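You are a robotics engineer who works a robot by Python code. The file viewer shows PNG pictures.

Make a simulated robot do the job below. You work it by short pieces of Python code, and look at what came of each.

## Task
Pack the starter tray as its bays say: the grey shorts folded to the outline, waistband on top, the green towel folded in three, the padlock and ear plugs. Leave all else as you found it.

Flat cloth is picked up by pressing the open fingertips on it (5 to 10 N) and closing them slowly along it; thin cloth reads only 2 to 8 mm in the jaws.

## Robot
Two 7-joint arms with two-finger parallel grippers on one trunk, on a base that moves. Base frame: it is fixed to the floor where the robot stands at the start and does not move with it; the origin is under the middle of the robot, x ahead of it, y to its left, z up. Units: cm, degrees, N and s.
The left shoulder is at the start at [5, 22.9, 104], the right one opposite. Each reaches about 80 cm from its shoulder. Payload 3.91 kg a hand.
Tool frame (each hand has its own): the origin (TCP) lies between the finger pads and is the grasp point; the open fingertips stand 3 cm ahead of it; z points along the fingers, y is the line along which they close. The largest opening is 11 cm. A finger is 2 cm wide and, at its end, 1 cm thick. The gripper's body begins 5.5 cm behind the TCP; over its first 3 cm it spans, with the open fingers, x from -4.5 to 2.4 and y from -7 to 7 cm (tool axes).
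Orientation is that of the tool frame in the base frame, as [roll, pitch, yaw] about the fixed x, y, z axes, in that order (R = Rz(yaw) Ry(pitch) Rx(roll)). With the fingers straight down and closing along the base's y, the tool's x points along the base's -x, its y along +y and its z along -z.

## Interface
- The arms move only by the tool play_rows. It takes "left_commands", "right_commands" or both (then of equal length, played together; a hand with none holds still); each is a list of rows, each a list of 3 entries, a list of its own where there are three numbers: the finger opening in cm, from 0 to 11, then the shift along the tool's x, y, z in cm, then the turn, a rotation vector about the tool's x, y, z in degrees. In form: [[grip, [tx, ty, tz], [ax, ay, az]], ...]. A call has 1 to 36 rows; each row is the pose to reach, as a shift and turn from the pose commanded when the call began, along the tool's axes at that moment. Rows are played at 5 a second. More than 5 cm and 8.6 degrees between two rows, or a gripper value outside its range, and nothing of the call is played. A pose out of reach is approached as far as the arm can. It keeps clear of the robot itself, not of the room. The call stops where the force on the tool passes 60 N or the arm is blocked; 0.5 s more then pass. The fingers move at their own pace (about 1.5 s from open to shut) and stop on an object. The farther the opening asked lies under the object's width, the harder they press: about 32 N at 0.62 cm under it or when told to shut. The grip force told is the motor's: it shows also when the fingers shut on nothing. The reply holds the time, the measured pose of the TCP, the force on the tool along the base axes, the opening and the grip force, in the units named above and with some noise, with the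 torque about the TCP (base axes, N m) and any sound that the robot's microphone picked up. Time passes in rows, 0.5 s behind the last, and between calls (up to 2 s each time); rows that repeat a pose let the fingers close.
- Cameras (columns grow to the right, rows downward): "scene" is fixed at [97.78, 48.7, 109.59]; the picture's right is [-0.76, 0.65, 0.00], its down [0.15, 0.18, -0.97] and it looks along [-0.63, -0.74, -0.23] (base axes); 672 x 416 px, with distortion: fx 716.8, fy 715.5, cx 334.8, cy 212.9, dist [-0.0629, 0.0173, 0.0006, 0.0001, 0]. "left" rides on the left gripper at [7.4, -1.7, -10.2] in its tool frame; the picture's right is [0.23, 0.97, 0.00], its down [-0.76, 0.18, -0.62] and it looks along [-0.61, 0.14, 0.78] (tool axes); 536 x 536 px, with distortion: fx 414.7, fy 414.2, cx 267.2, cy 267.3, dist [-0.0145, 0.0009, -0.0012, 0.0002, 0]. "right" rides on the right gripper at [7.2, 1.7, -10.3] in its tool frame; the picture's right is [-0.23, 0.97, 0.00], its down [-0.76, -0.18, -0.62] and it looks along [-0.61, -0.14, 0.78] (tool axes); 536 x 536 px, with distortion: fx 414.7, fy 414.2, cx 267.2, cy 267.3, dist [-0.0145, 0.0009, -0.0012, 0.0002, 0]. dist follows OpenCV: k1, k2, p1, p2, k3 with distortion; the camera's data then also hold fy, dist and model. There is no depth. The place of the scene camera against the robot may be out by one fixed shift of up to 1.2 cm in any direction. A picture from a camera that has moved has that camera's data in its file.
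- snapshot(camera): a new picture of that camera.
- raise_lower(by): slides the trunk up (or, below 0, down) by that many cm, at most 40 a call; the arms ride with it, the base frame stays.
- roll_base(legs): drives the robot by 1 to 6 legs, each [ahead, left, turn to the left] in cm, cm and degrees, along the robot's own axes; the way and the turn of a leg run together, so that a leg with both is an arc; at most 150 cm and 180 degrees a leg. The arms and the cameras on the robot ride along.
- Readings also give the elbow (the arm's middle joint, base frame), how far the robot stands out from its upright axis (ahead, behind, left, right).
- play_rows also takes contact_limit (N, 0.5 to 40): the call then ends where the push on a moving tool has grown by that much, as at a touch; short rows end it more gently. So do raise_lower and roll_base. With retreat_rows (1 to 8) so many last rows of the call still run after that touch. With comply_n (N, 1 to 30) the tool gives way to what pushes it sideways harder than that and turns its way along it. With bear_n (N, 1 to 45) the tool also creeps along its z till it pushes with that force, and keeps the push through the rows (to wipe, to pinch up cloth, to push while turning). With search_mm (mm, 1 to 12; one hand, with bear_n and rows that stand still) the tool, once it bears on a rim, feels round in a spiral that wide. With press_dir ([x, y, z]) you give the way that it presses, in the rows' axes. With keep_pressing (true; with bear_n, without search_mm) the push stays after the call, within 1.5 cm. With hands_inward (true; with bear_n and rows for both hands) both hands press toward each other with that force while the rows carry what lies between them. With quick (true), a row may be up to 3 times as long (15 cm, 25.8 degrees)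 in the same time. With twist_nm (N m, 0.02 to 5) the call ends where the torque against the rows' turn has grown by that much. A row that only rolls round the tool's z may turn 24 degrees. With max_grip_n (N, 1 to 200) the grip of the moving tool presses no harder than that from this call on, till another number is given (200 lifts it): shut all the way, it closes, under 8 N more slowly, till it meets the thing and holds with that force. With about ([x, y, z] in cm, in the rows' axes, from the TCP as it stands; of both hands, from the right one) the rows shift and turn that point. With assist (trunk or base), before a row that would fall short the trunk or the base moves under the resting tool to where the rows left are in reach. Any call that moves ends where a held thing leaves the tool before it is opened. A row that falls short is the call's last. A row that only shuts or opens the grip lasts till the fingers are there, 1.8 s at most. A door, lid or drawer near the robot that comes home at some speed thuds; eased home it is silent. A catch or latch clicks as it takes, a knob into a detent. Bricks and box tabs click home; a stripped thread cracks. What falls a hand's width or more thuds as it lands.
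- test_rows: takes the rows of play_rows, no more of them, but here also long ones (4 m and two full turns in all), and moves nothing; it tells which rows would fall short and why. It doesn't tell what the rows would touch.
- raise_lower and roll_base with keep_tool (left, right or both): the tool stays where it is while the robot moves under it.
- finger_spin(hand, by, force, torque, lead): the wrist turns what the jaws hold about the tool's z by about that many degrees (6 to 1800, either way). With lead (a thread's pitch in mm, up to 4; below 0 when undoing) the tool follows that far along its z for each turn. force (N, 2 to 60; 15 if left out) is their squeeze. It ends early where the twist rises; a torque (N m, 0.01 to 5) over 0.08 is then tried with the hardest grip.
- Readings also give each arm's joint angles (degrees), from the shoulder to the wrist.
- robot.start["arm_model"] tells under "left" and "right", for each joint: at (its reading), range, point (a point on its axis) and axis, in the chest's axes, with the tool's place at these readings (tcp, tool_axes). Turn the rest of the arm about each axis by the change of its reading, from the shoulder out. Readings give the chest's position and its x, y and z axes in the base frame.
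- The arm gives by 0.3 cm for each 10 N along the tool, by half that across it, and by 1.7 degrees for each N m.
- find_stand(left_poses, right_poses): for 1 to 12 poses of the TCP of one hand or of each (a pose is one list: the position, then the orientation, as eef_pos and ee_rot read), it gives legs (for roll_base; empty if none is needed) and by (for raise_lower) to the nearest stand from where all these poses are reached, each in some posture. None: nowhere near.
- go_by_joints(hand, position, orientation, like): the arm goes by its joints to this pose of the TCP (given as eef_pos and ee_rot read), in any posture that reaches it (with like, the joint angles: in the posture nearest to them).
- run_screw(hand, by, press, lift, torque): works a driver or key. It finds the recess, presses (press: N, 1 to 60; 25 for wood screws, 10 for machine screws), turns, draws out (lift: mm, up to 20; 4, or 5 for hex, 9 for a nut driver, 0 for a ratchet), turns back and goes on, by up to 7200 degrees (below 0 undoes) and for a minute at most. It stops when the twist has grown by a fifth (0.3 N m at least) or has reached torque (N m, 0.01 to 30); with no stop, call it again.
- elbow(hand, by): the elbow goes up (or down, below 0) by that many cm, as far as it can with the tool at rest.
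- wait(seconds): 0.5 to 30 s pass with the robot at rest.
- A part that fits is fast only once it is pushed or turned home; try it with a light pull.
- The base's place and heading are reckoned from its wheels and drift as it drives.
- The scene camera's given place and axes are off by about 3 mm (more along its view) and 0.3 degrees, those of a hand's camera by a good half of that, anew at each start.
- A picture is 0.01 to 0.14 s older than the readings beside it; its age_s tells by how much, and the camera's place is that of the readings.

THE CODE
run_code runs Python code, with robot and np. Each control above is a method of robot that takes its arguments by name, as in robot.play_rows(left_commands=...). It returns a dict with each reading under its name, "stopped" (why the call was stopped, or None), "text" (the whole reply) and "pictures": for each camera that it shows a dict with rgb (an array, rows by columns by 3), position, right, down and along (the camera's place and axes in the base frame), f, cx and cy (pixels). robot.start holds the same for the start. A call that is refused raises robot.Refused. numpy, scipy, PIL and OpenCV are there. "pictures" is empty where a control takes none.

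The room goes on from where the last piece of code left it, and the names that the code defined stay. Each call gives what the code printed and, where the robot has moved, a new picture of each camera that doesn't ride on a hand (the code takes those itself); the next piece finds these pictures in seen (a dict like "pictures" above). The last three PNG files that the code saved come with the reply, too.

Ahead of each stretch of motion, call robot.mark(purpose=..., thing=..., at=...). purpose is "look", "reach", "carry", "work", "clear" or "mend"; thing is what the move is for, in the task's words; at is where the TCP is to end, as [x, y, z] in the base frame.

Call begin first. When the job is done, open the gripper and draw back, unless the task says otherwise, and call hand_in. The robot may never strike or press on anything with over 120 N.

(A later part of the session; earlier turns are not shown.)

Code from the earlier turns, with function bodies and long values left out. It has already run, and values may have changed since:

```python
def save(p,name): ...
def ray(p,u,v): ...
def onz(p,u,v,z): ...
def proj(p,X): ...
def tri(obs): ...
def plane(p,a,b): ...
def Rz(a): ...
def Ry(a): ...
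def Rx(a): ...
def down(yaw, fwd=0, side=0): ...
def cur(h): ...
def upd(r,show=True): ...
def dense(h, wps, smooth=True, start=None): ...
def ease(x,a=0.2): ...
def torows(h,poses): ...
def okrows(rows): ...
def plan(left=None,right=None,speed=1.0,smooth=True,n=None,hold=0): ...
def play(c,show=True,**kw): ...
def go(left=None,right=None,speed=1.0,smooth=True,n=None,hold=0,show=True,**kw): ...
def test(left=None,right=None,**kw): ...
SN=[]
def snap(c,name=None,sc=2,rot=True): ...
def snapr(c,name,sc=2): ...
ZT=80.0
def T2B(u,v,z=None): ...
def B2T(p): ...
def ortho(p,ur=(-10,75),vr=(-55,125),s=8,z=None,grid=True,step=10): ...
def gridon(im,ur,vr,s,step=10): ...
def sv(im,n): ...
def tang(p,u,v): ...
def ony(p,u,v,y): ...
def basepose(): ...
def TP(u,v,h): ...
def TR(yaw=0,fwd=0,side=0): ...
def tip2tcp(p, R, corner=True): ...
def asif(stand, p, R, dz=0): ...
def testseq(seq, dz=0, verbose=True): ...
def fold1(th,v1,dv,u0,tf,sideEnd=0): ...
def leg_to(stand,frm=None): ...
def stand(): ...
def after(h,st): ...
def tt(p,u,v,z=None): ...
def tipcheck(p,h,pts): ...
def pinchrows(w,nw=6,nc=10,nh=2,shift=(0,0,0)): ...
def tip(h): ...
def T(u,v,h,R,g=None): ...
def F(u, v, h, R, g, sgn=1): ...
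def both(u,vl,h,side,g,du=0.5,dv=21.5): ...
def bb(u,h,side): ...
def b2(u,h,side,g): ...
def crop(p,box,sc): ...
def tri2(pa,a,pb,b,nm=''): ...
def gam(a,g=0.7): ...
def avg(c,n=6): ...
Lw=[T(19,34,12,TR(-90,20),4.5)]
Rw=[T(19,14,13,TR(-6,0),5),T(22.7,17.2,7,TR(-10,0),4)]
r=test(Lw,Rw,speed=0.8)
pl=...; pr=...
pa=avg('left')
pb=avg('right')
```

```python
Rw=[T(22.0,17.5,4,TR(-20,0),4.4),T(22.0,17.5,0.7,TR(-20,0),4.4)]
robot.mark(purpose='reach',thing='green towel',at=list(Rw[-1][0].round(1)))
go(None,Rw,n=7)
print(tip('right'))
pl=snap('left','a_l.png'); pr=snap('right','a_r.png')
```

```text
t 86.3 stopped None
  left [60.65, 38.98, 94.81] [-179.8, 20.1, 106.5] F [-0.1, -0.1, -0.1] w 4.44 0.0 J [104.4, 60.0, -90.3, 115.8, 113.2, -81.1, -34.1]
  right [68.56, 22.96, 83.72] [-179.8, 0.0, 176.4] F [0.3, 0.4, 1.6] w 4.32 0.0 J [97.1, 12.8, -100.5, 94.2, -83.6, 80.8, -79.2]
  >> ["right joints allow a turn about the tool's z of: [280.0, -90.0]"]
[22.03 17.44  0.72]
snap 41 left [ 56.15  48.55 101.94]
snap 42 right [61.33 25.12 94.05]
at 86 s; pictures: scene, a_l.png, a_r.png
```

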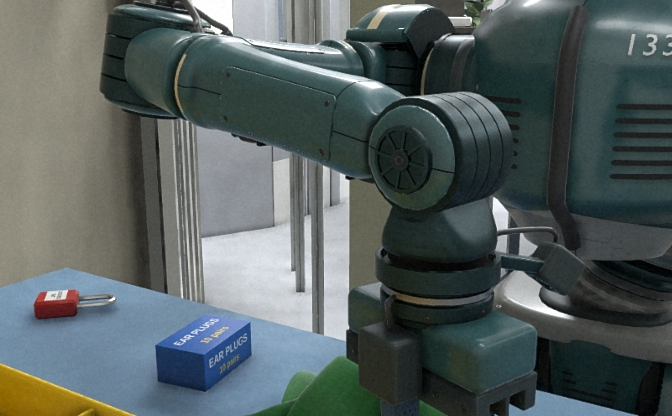

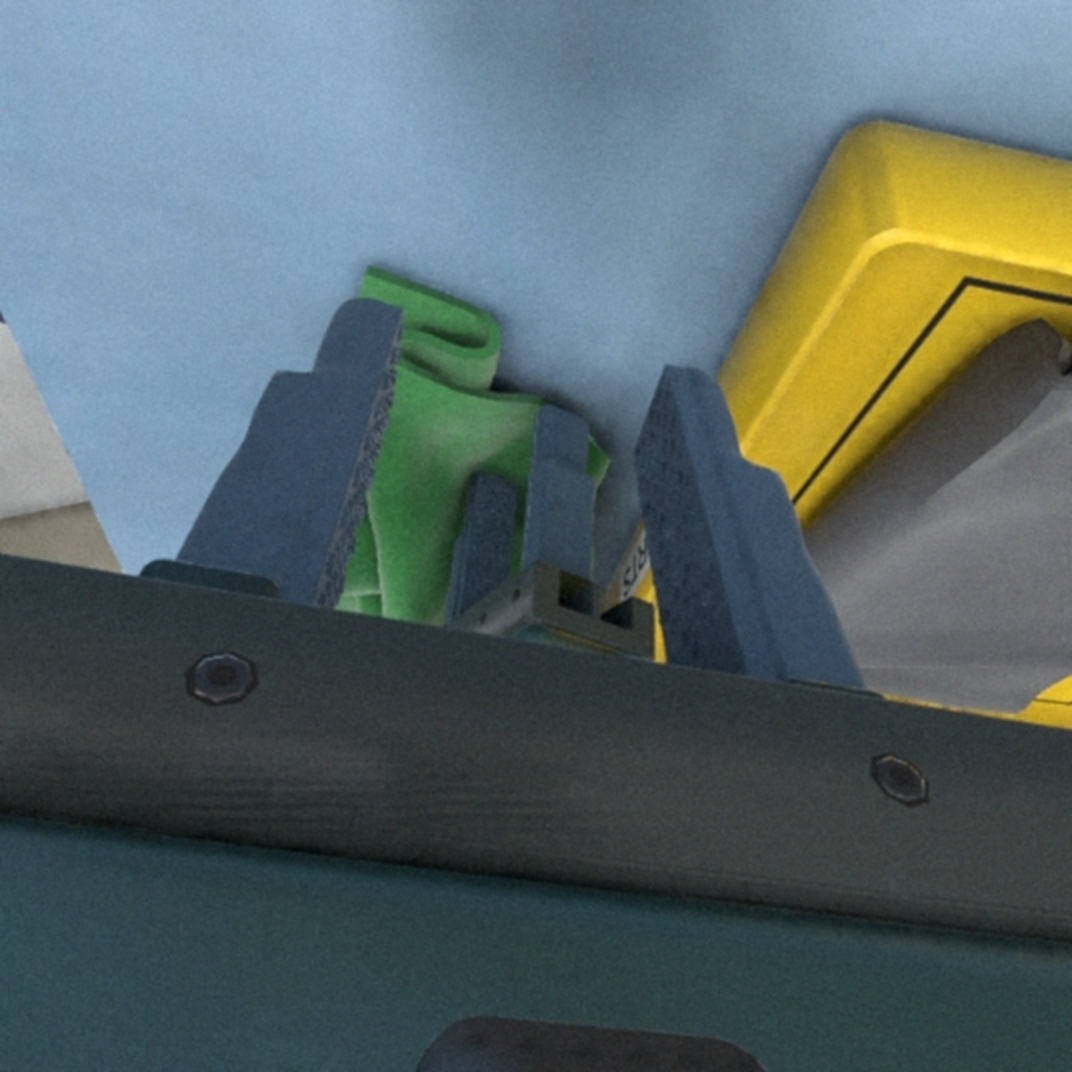

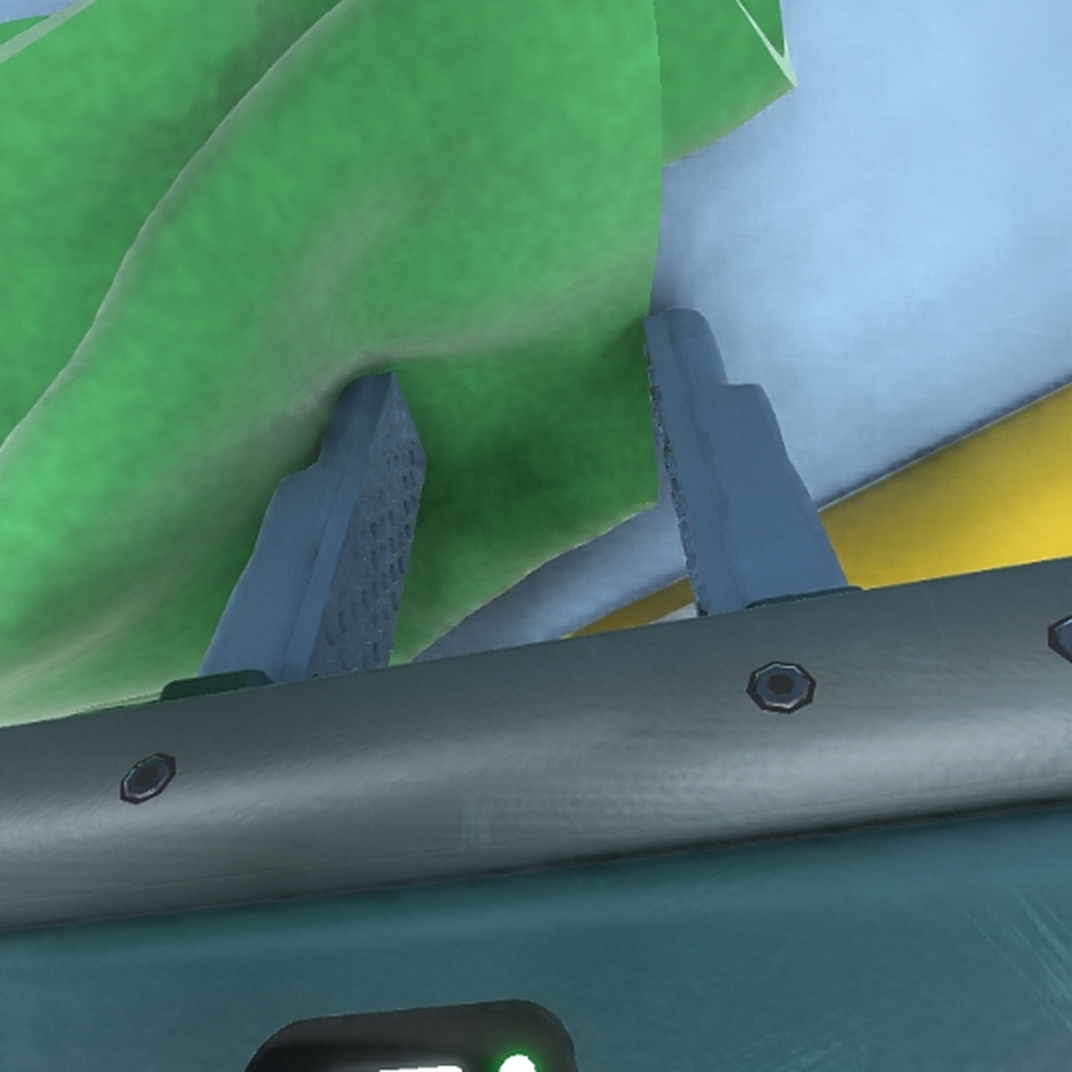

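```python
robot.mark(purpose='work',thing='green towel',at=list(T(22,17.5,0.3,TR(-20))[0].round(1)))
play({'right_commands':pinchrows(4.4,3,11,2)},bear_n=6)
print(tip('right'))
pl=snap('left','a_l.png'); pr=snap('right','a_r.png')
```

```text
t 91.2 stopped None
  left [60.62, 38.97, 94.82] [-179.8, 20.1, 106.5] F [-0.1, -0.2, -0.2] w 4.44 0.0 J [104.4, 60.0, -90.3, 115.8, 113.2, -81.1, -34.1]
  right [68.49, 22.95, 83.39] [-179.9, 0.1, 176.4] F [0.0, -0.8, 6.4] w 0.44 32.0 J [96.7, 12.8, -100.7, 94.3, -84.1, 80.6, -79.0]
  >> ["right joints allow a turn about the tool's z of: [280.0, -90.0]"]
[21.97 17.45  0.39]
snap 43 left [ 56.13  48.53 101.96]
snap 44 right [61.26 25.1  93.66]
at 91 s; pictures: scene, a_l.png, a_r.png
```

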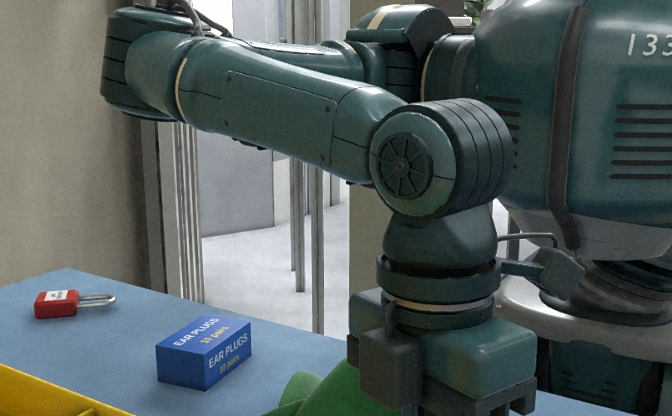

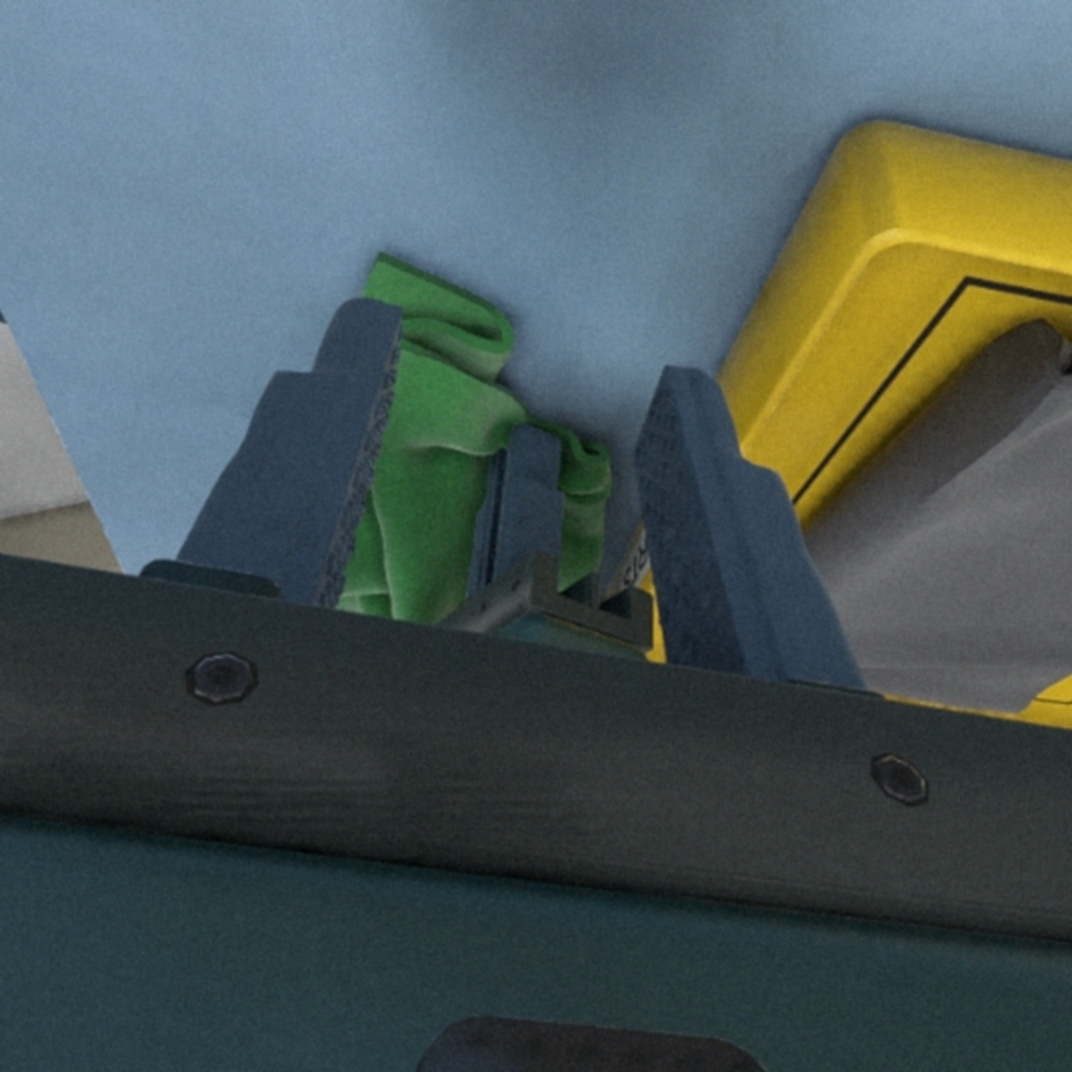

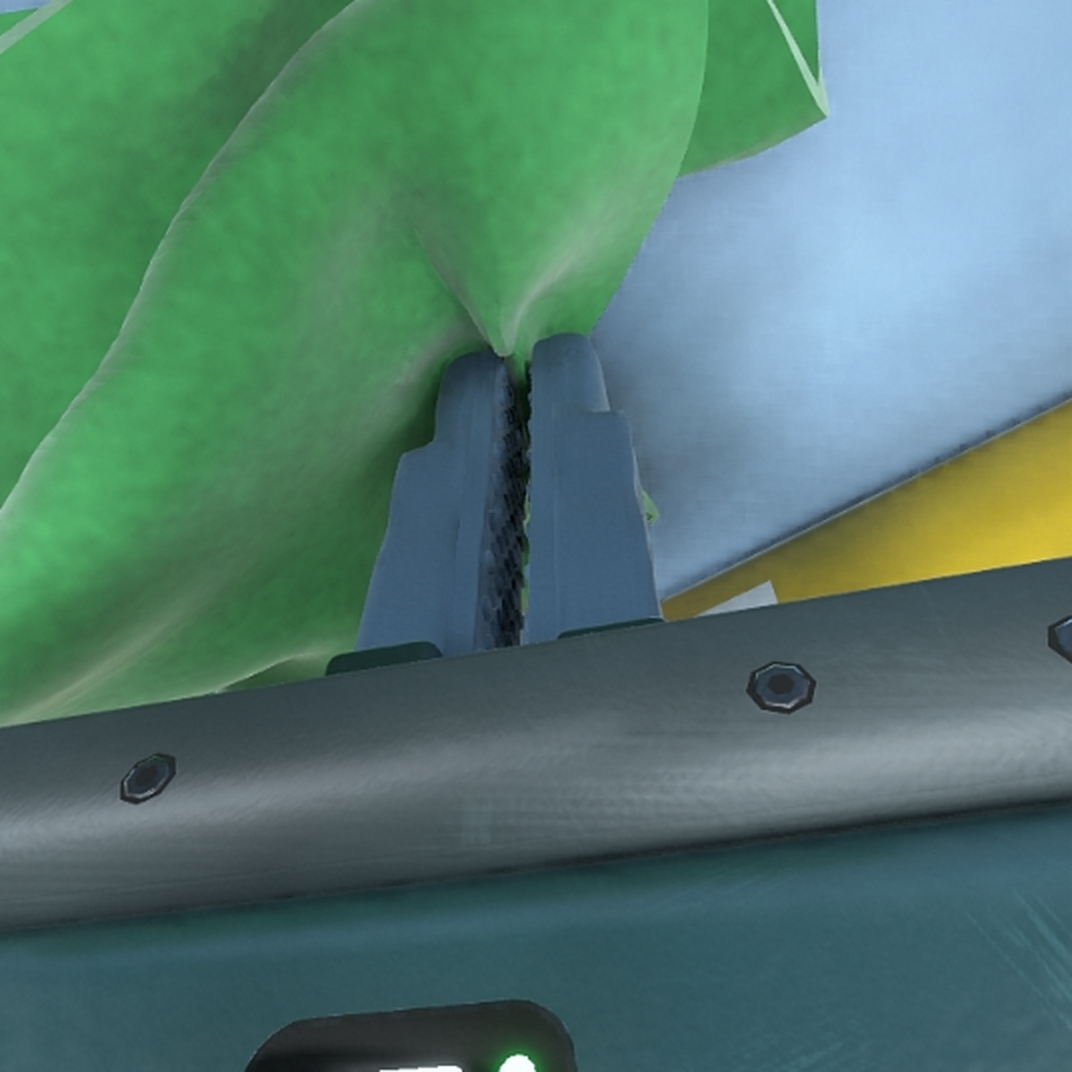

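```python
Rw=[T(22.5,17,5,TR(-28,0),0),T(24.5,15.5,10.5,TR(-45,0),0)]
robot.mark(purpose='work',thing='green towel',at=list(Rw[-1][0].round(1)))
go(None,Rw,speed=0.5)
print(tip('right'))
pl=snap('left','a_l.png'); pr=snap('right','a_r.png')
```

```text
t 93.3 stopped None
  left [60.65, 38.98, 94.81] [-179.8, 20.1, 106.5] F [-0.2, -0.2, -0.3] w 4.44 0.1 J [104.4, 60.0, -90.3, 115.8, 113.2, -81.2, -34.1]
  right [71.49, 21.76, 93.26] [180.0, -0.3, 151.5] F [-0.2, 0.3, -0.1] w 0.41 32.5 J [105.5, 15.5, -94.8, 89.1, -74.8, 89.5, -61.6]
  >> ["right joints allow a turn about the tool's z of: [260.0, -110.0]"]
[24.49 15.48 10.26]
snap 45 left [ 56.16  48.55 101.94]
snap 46 right [ 65.88  26.64 103.58]
at 94 s; pictures: scene, a_l.png, a_r.png
```

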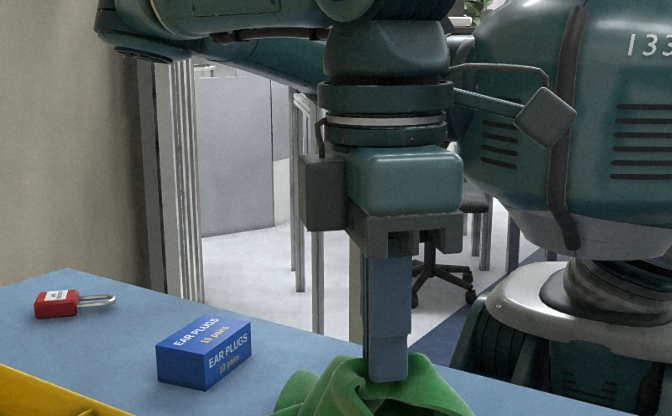

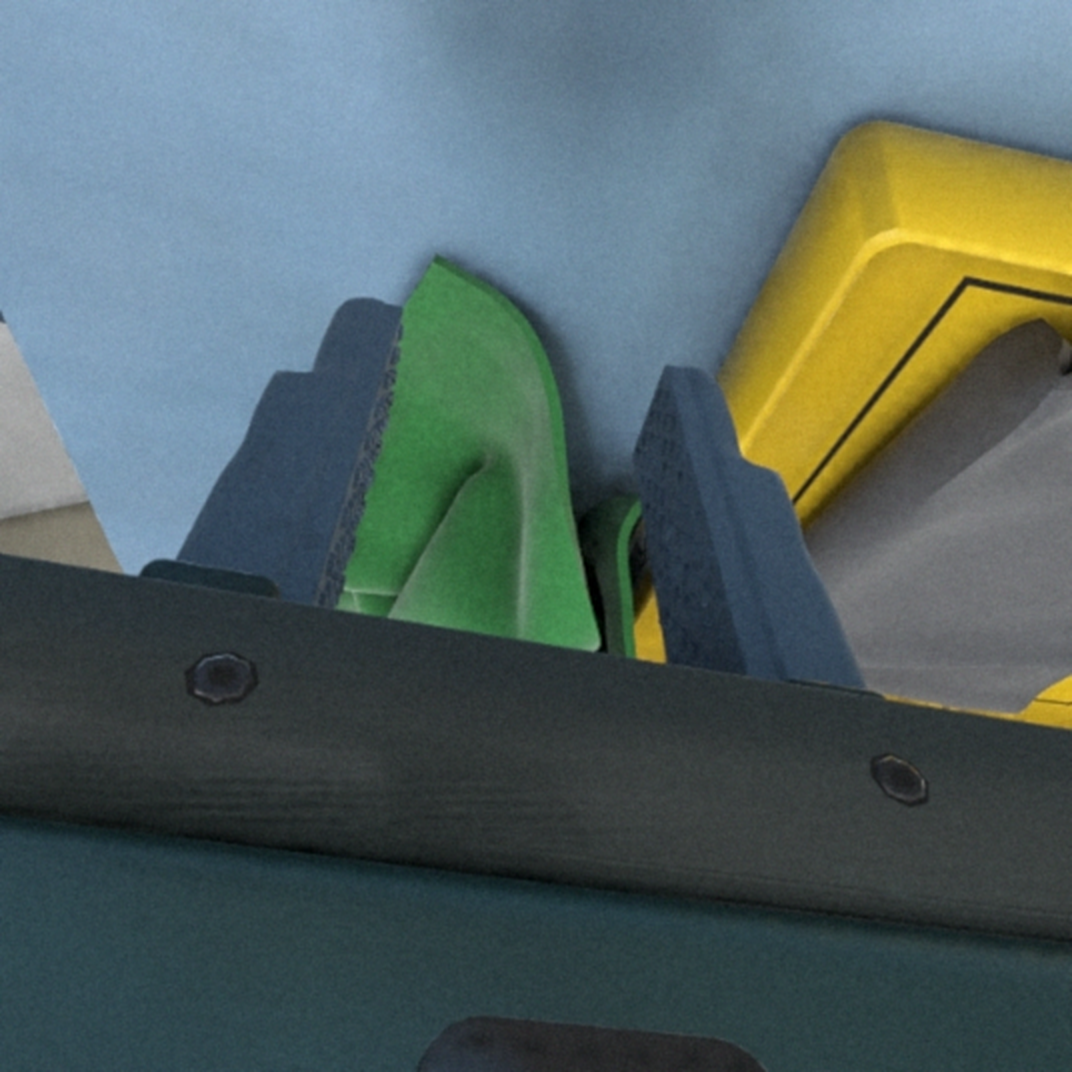

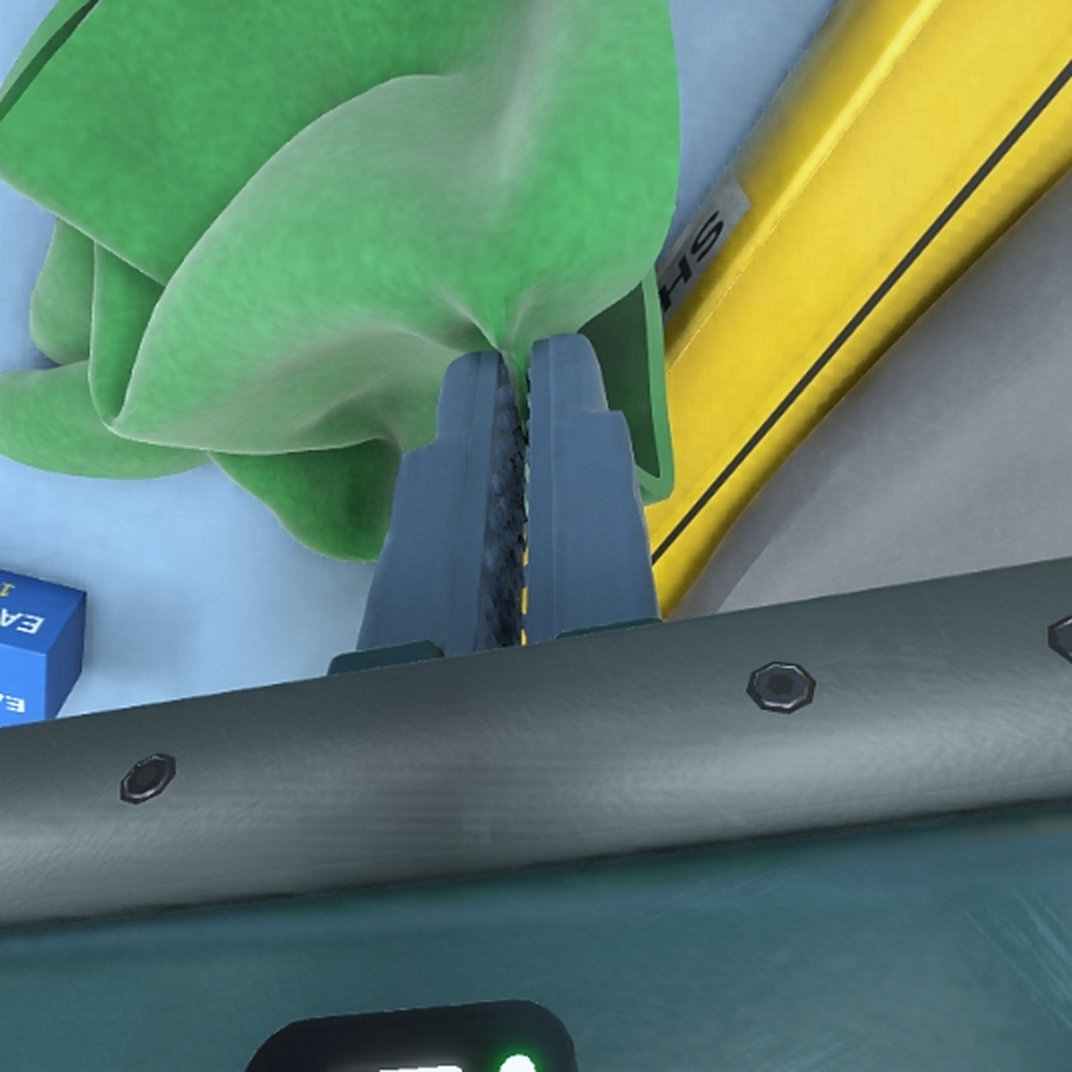

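```python
Aq=tt(pl,437,263,80.4); e1=tt(pl,490,295,80.5); e2=tt(pl,403,305,80.4)
print(Aq,e1,e2)
a1=np.degrees(np.arctan2(*(e1-Aq)[1::-1])); a2=np.degrees(np.arctan2(*(e2-Aq)[1::-1])); print(a1,a2)
sv(ortho(pl,ur=(8,30),vr=(12,34),s=36,z=80.4,step=2),'o_l.png')
for yaw,f in [(0,30),(10,30),(-20,30)]:
    test([T(15,27,7,TR(yaw-15,f),4),T(17,23.5,0.5,TR(yaw,f),4)],None,speed=0.9)
```

```text
[16.4 26.5 80.4] [18.4 25.8 80.5] [15.5 24.4 80.4]
-19.290046219188717 -113.19859051364814
17 rows: left hand would fall short: row 12, 13 (row 12: joint 4 at its end (1 is at the shoulder); short by 0.7 cm and 3.0 degrees; another posture of the arm reaches the last pose; with assist the robot looks for a place from which the rows are in reach)
19 rows: every row is in reach
14 rows: every row is in reach
at 94 s; pictures: scene, o_l.png
```

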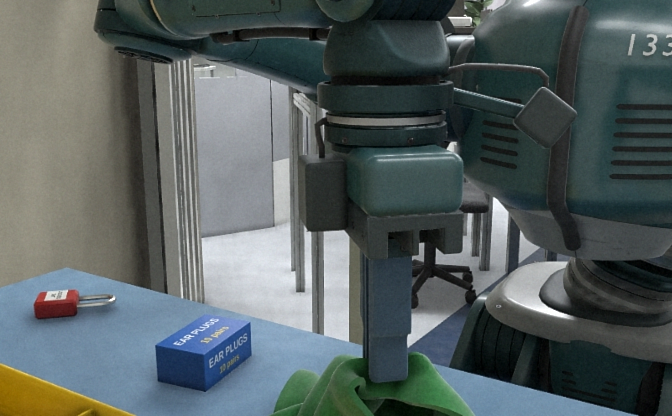

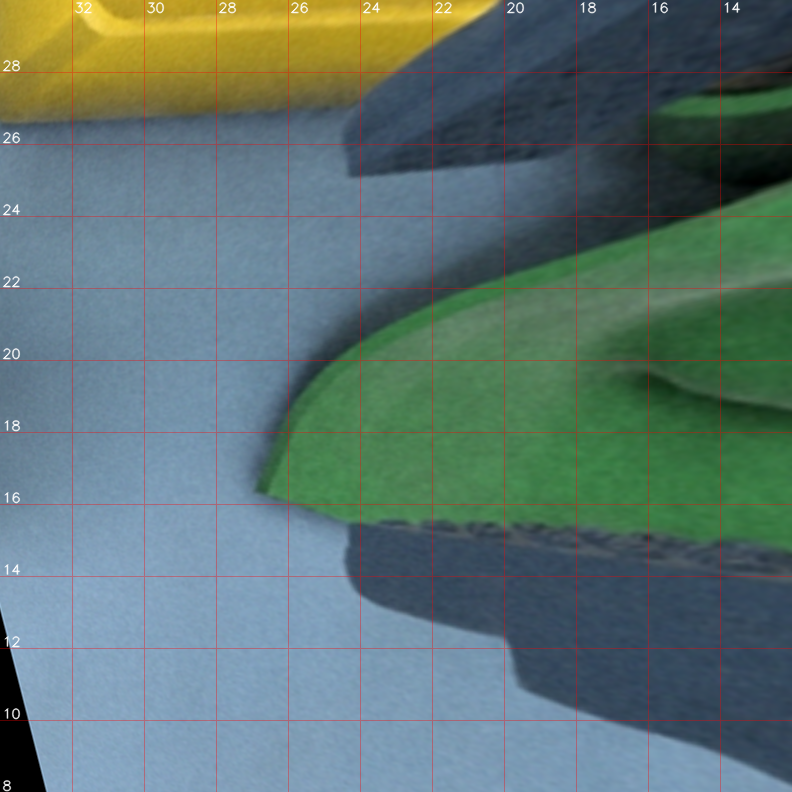

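```python
Lw=[T(16,27.5,8,TR(-15,28),4),T(18.0,23.5,3.2,TR(10,30),4)]
Rw=[T(24.5,15.5,8.8,TR(-45,0),0)]
r=test(Lw,Rw,speed=0.9)
if 'every row' in r['text']:
    robot.mark(purpose='reach',thing='green towel',at=list(Lw[-1][0].round(1)))
    go(Lw,Rw,speed=0.9)
    pl=snap('left','a_l.png')
    sv(ortho(pl,ur=(8,30),vr=(12,34),s=36,z=80.4,step=2),'o_l.png')
```

```text
19 rows: every row is in reach
t 97.6 stopped None
  left [61.68, 26.97, 85.8] [179.7, 29.9, -153.6] F [-0.3, -0.3, 0.2] w 4.13 0.2 J [100.3, 24.3, -103.0, 131.1, 64.8, -91.2, 117.9]
  right [71.54, 21.79, 91.86] [-180.0, -0.2, 151.3] F [0.0, 0.0, -0.2] w 0.41 32.2 J [104.2, 15.5, -95.7, 89.6, -76.1, 88.1, -61.1]
  >> ["left joints allow a turn about the tool's z of: [300.0, -70.0]", "right joints allow a turn about the tool's z of: [260.0, -110.0]"]
snap 47 left [52.26 20.32 91.02]
at 98 s; pictures: scene, a_l.png, o_l.png
```

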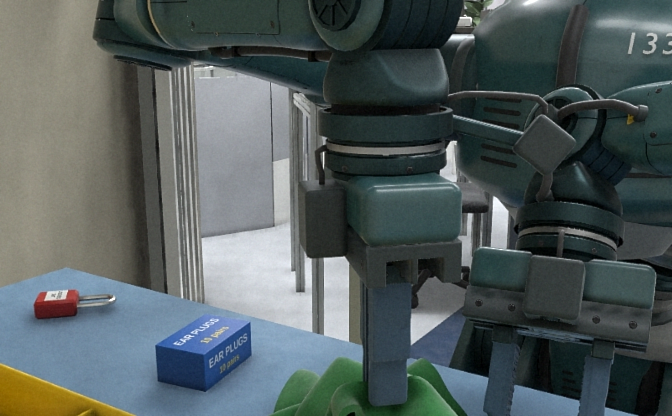

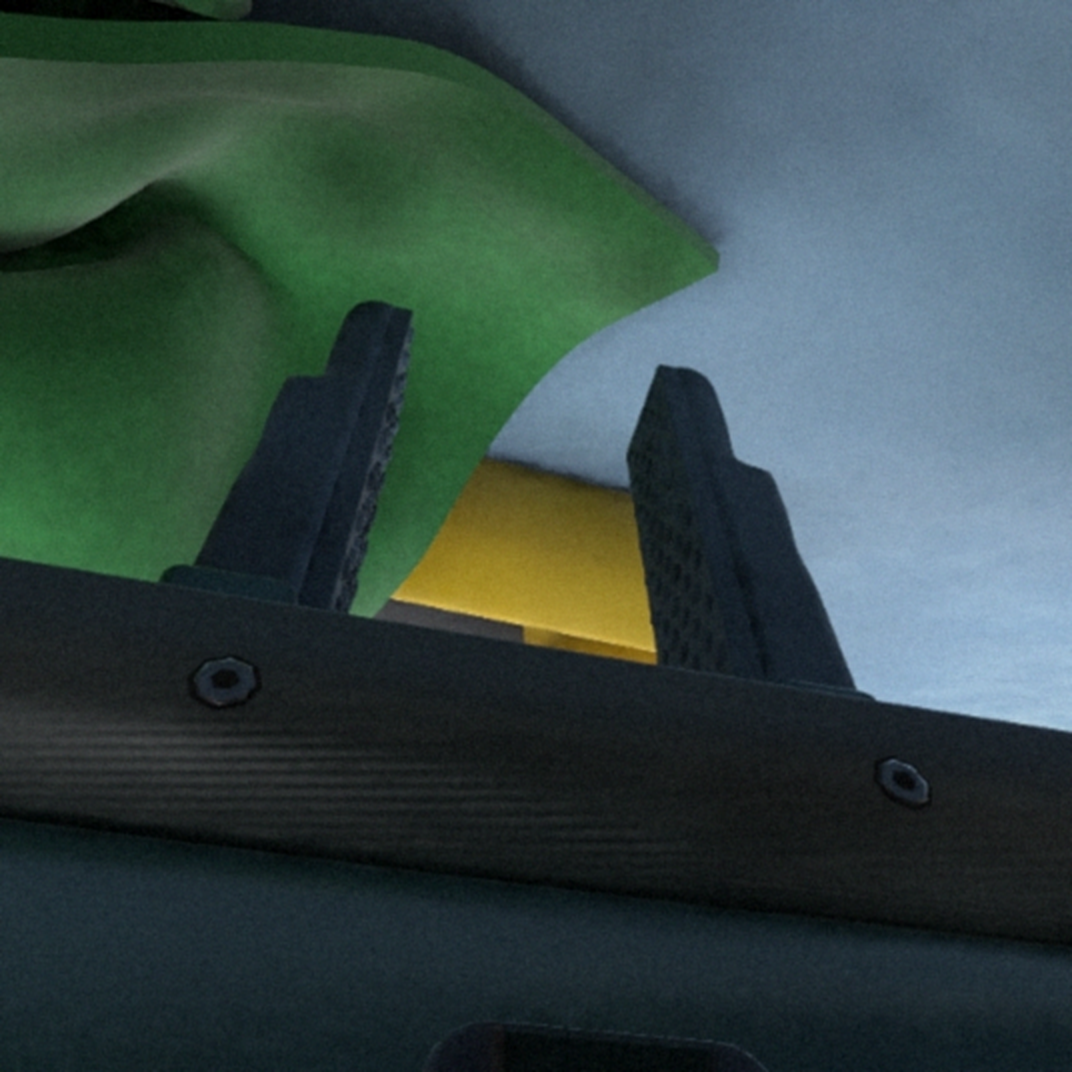

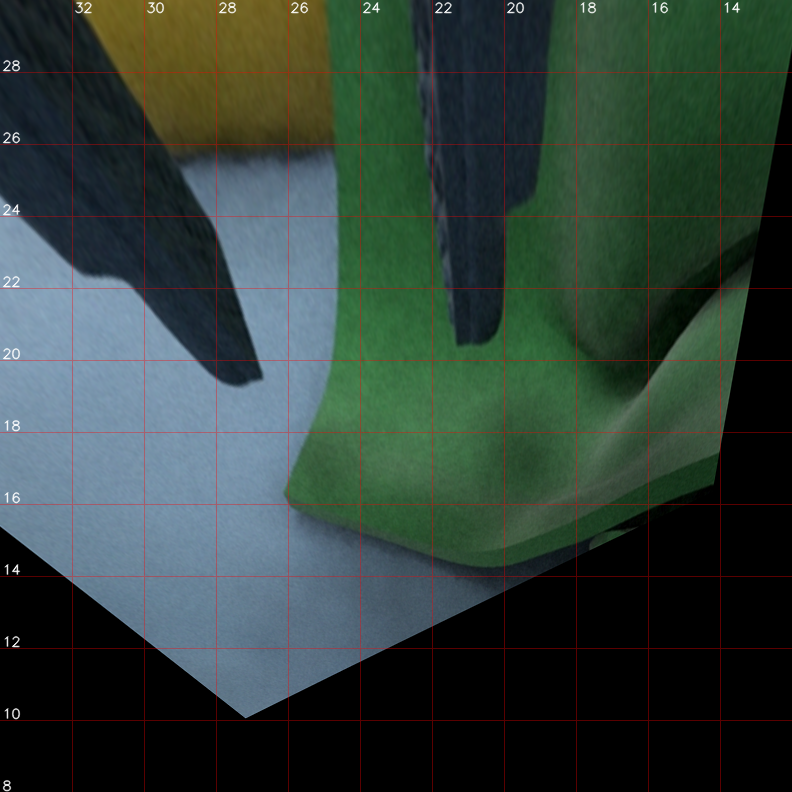

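```python
Lw=[T(17.1,22.9,1.3,TR(10,30),4)]
robot.mark(purpose='work',thing='green towel',at=list(Lw[-1][0].round(1)))
go(Lw,None,n=2,show=False)
play({'left_commands':pinchrows(4,5,10,2)},bear_n=7)
print(tip('left'))
pl=snap('left','a_l.png')
```

```text
t 102.4 stopped None
  left [61.48, 26.34, 83.13] [-179.4, 30.2, -153.5] F [-0.4, -1.4, 7.4] w 0.44 22.2 J [96.7, 22.8, -105.8, 130.9, 59.2, -90.3, 120.4]
  right [71.5, 21.81, 91.77] [-180.0, 0.3, 151.4] F [0.1, 0.2, 0.1] w 0.41 32.1 J [104.2, 15.3, -95.9, 89.8, -76.4, 88.2, -61.0]
  >> ["left joints allow a turn about the tool's z of: [320.0, -70.0]"]
[17.69 22.92  0.54]
snap 48 left [51.96 19.8  88.33]
at 102 s; pictures: scene, a_l.png
```

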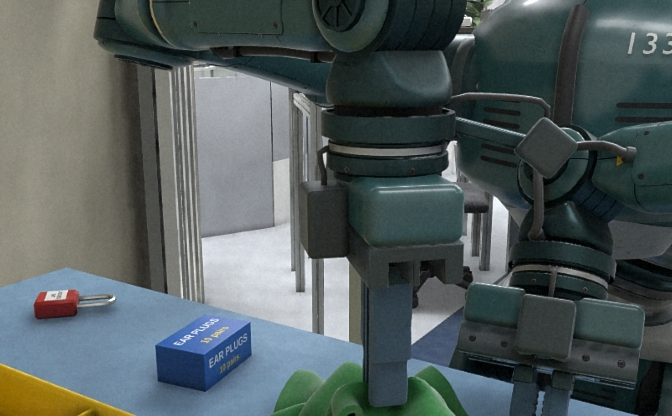

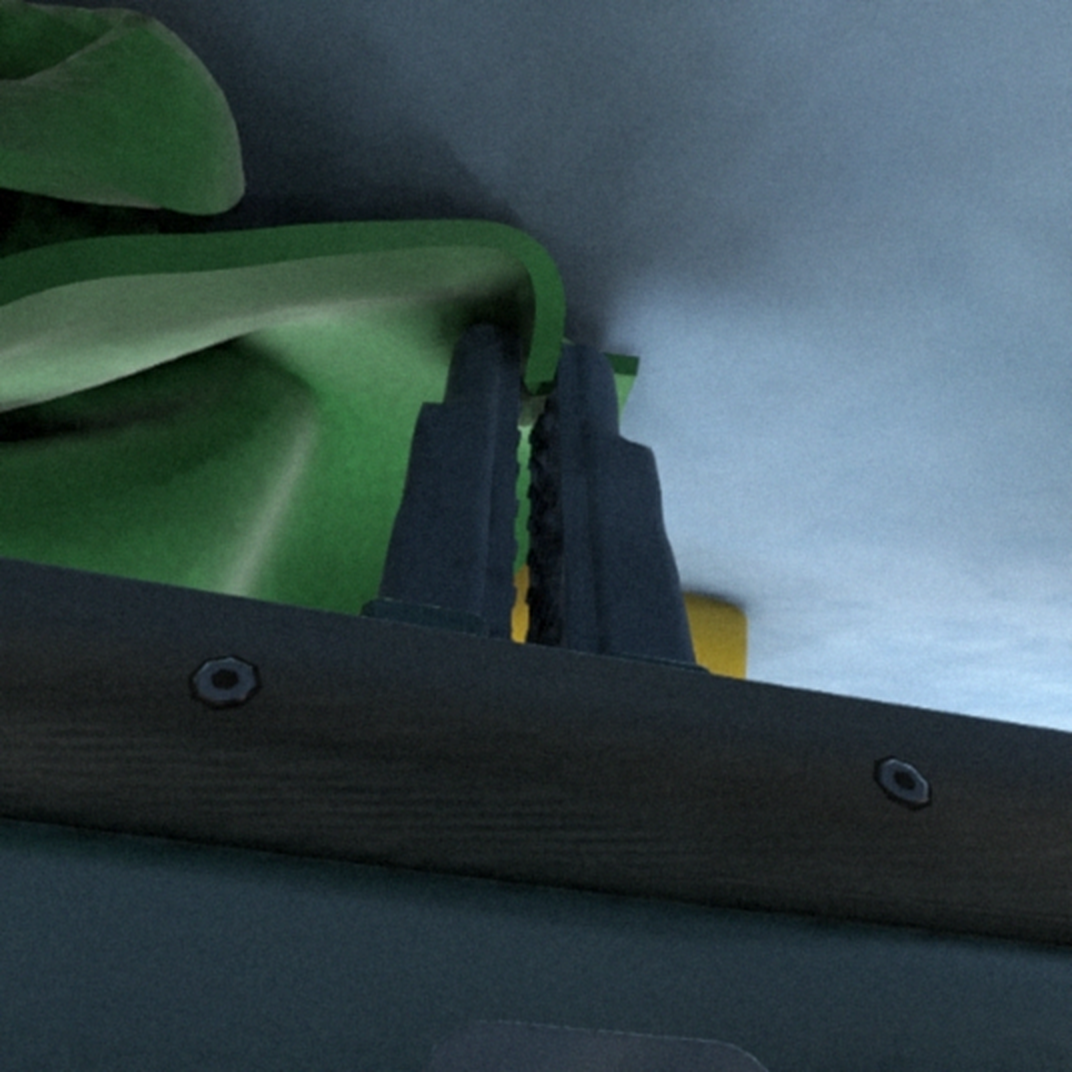

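```python
p,R=cur('right')
Rw=[T(24.5,15.5,9,TR(-45,0),3),T(25,10,15,TR(-25,8),5),T(21,-2,19,TR(20,30),7),T(16,-6,17,TR(58,48),8)]
Lw=[T(17.7,22.9,0.8,TR(10,30),0),T(17.7,22.9,7,TR(10,31),0),T(18,20,25,TR(0,42),0),T(19,17,42,TR(-10,55),0)]
r=test(Lw,Rw,speed=0.75)
```

```text
26 rows: right hand would fall short: row 22, 23, 24, 25, 26 (row 22: joint 7 at its end (1 is at the shoulder); short by 0.9 cm and 5.0 degrees; another posture of the arm reaches the last pose; with assist the robot looks for a place from which the rows are in reach)
at 102 s; pictures: scene
```

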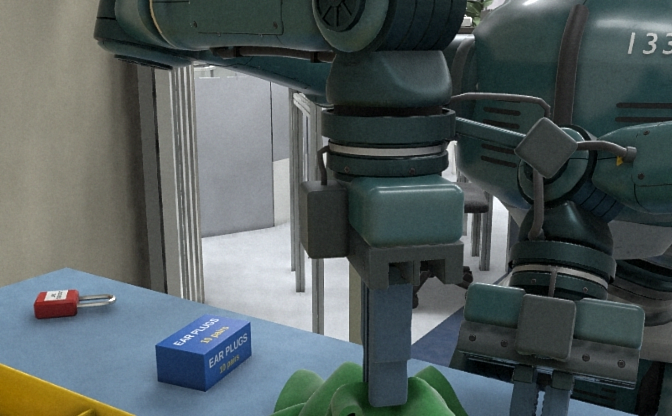

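```python
Rw=[T(25,11,14,TR(-55,-10),5),T(22,0,19,TR(-75,-45),7),T(18,-4,20,TR(-90,-75),8)]
Lw=[T(17.7,22.9,4,TR(10,30),0),T(18,20,25,TR(0,42),0),T(19,18,42,TR(-10,55),0)]
r=test(Lw,Rw,speed=0.65)
if 'every row' in r['text']:
    robot.mark(purpose='clear',thing='green towel',at=list(Rw[-1][0].round(1)))
    play({'right_commands':[[2,[0,0,0],[0,0,0]],[4,[0,0,-0.5],[0,0,0]]]},show=False)
    robot.mark(purpose='work',thing='green towel',at=list(Lw[-1][0].round(1)))
    go(Lw,Rw,speed=0.65)
    pl=snap('left','a_l.png'); pr=snap('right','a_r.png'); ps=snap('scene','a_s.png')
```

```text
23 rows: every row is in reach
t 108.5 stopped None
  left [63.23, 22.19, 123.43] [179.4, 54.6, -173.7] F [-0.3, -0.5, -0.4] w 0.42 21.5 J [135.1, 22.3, -72.4, 107.4, 87.0, -97.9, 77.3]
  right [71.56, -1.5, 100.74] [-179.5, -75.2, 105.9] F [0.4, 0.6, 1.3] w 7.91 0.0 J [80.3, 83.6, -76.8, 110.6, -18.1, 64.6, -78.3]
  >> ["left joints allow a turn about the tool's z of: [240.0, -90.0]", "right joints allow a turn about the tool's z of: [250.0, -90.0]"]
snap 49 left [ 50.96  19.07 123.39]
snap 50 right [ 75.4   -8.84 110.37]
snap 51 scene [ 97.77  48.7  109.59]
at 110 s; pictures: scene, a_l.png, a_r.png, a_s.png
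```

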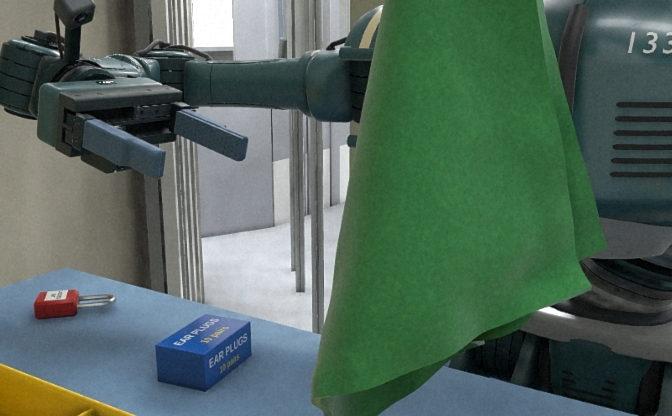

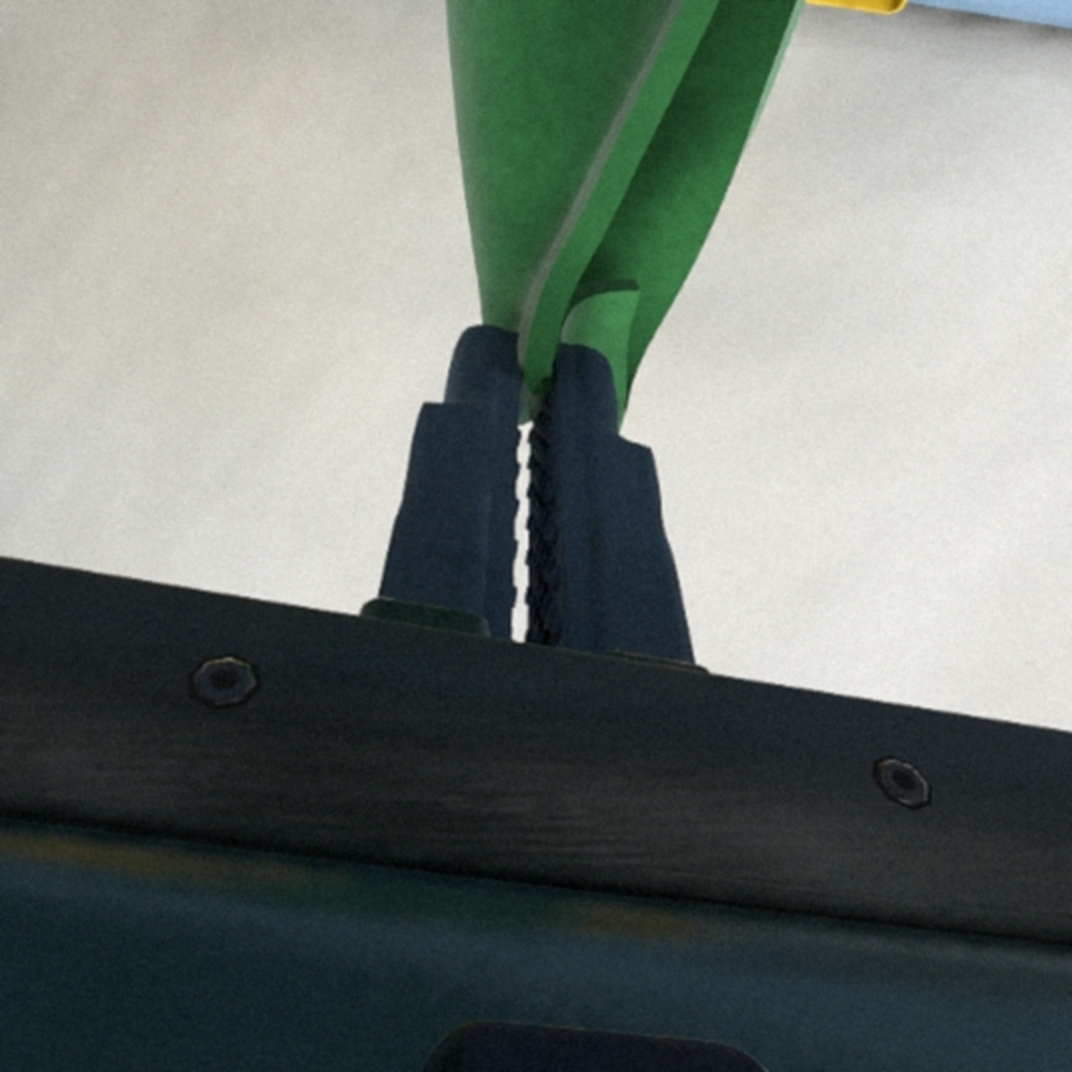

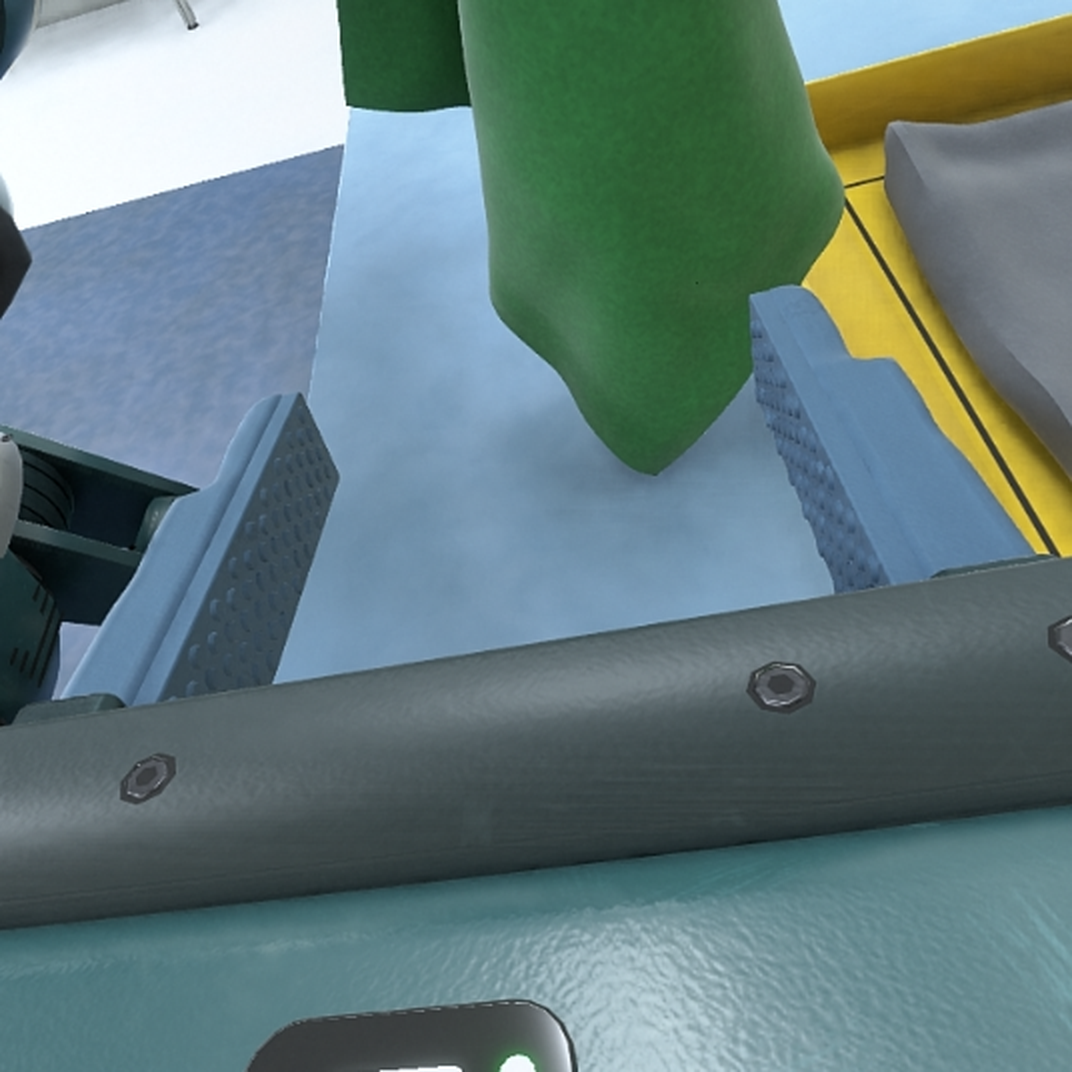

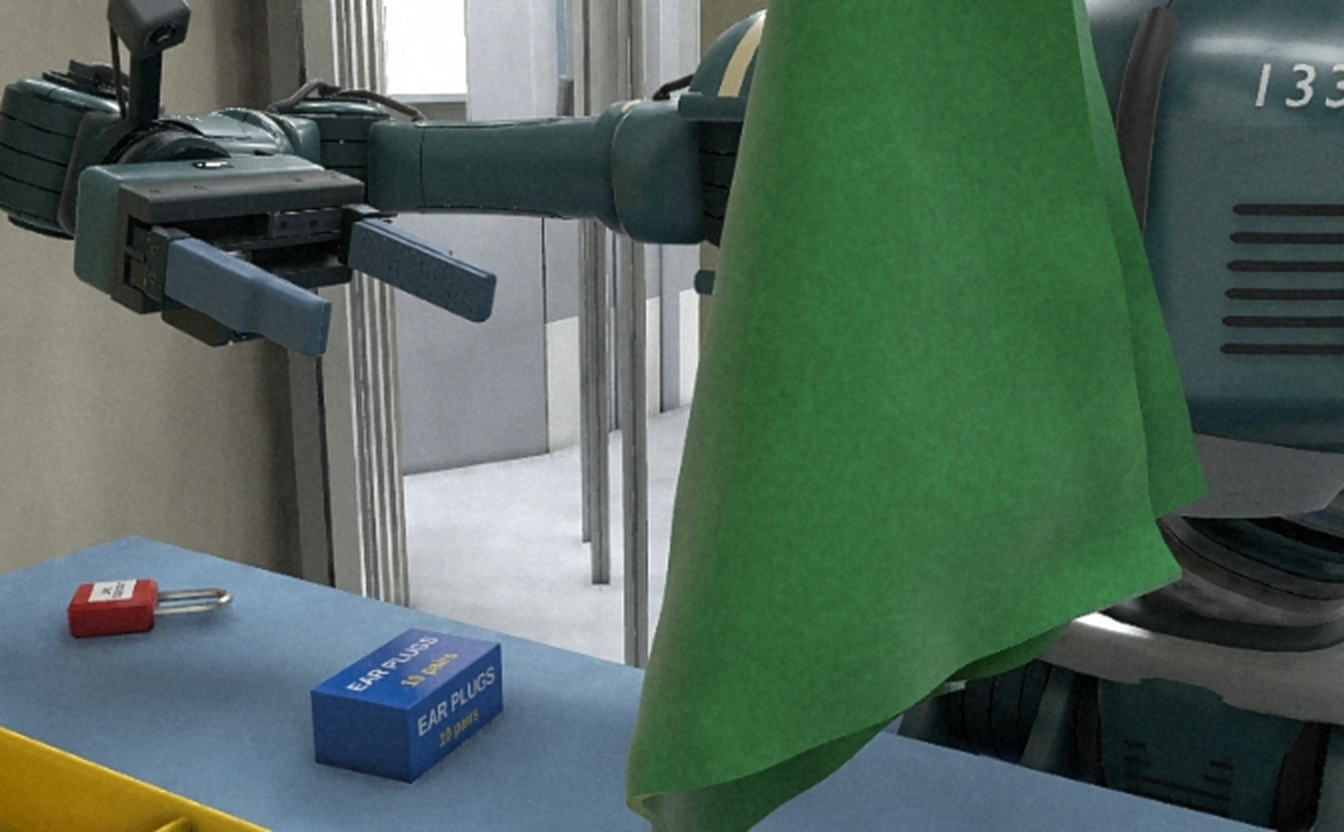

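```python
ps=avg('scene');pr=avg('right')
D_=tri2(ps,(1208,495),pr,(347,106),'D')
print('tip left',tip('left'),'bottom',tt(pr,655,474,80.3))
tri2(ps,(630,800),pr,(843,205),'far fold')
o,d=ray(ps,1182/2,575/2)
for t in (36,38,40,42,44,46):
    X=o+t*d; q=B2T(X); q[2]-=ZT; print(t,q.round(1),np.linalg.norm(q-tip('left')).round(1),(proj(pr,X)*2).round())
print(np.linalg.norm(D_-tip('left')))
sv(gam(crop(ps,(400,100,640,416),4)),'z.png'); sv(gam(crop(pr,(140,0,440,250),4)),'z2.png')
```

```text
D [ 9.3 23.3 15.2] [1.16, 1.16]
tip left [19.12 17.82 41.69] bottom [20.1 10.2 80.3]
far fold [28.5 13.2 10.5] [0.36, 0.36]
36 [23.9 26.4 18.4] 25.3 [[ 642. -123.]]
38 [22.1 26.  17.7] 25.5 [[601. -89.]]
40 [20.2 25.6 17.1] 25.8 [[561. -56.]]
42 [18.4 25.2 16.5] 26.2 [[522. -24.]]
44 [16.5 24.8 15.9] 26.9 [[484.   8.]]
46 [14.7 24.3 15.3] 27.6 [[447.  38.]]
28.742806796025974
at 113 s; pictures: z.png, z2.png
```

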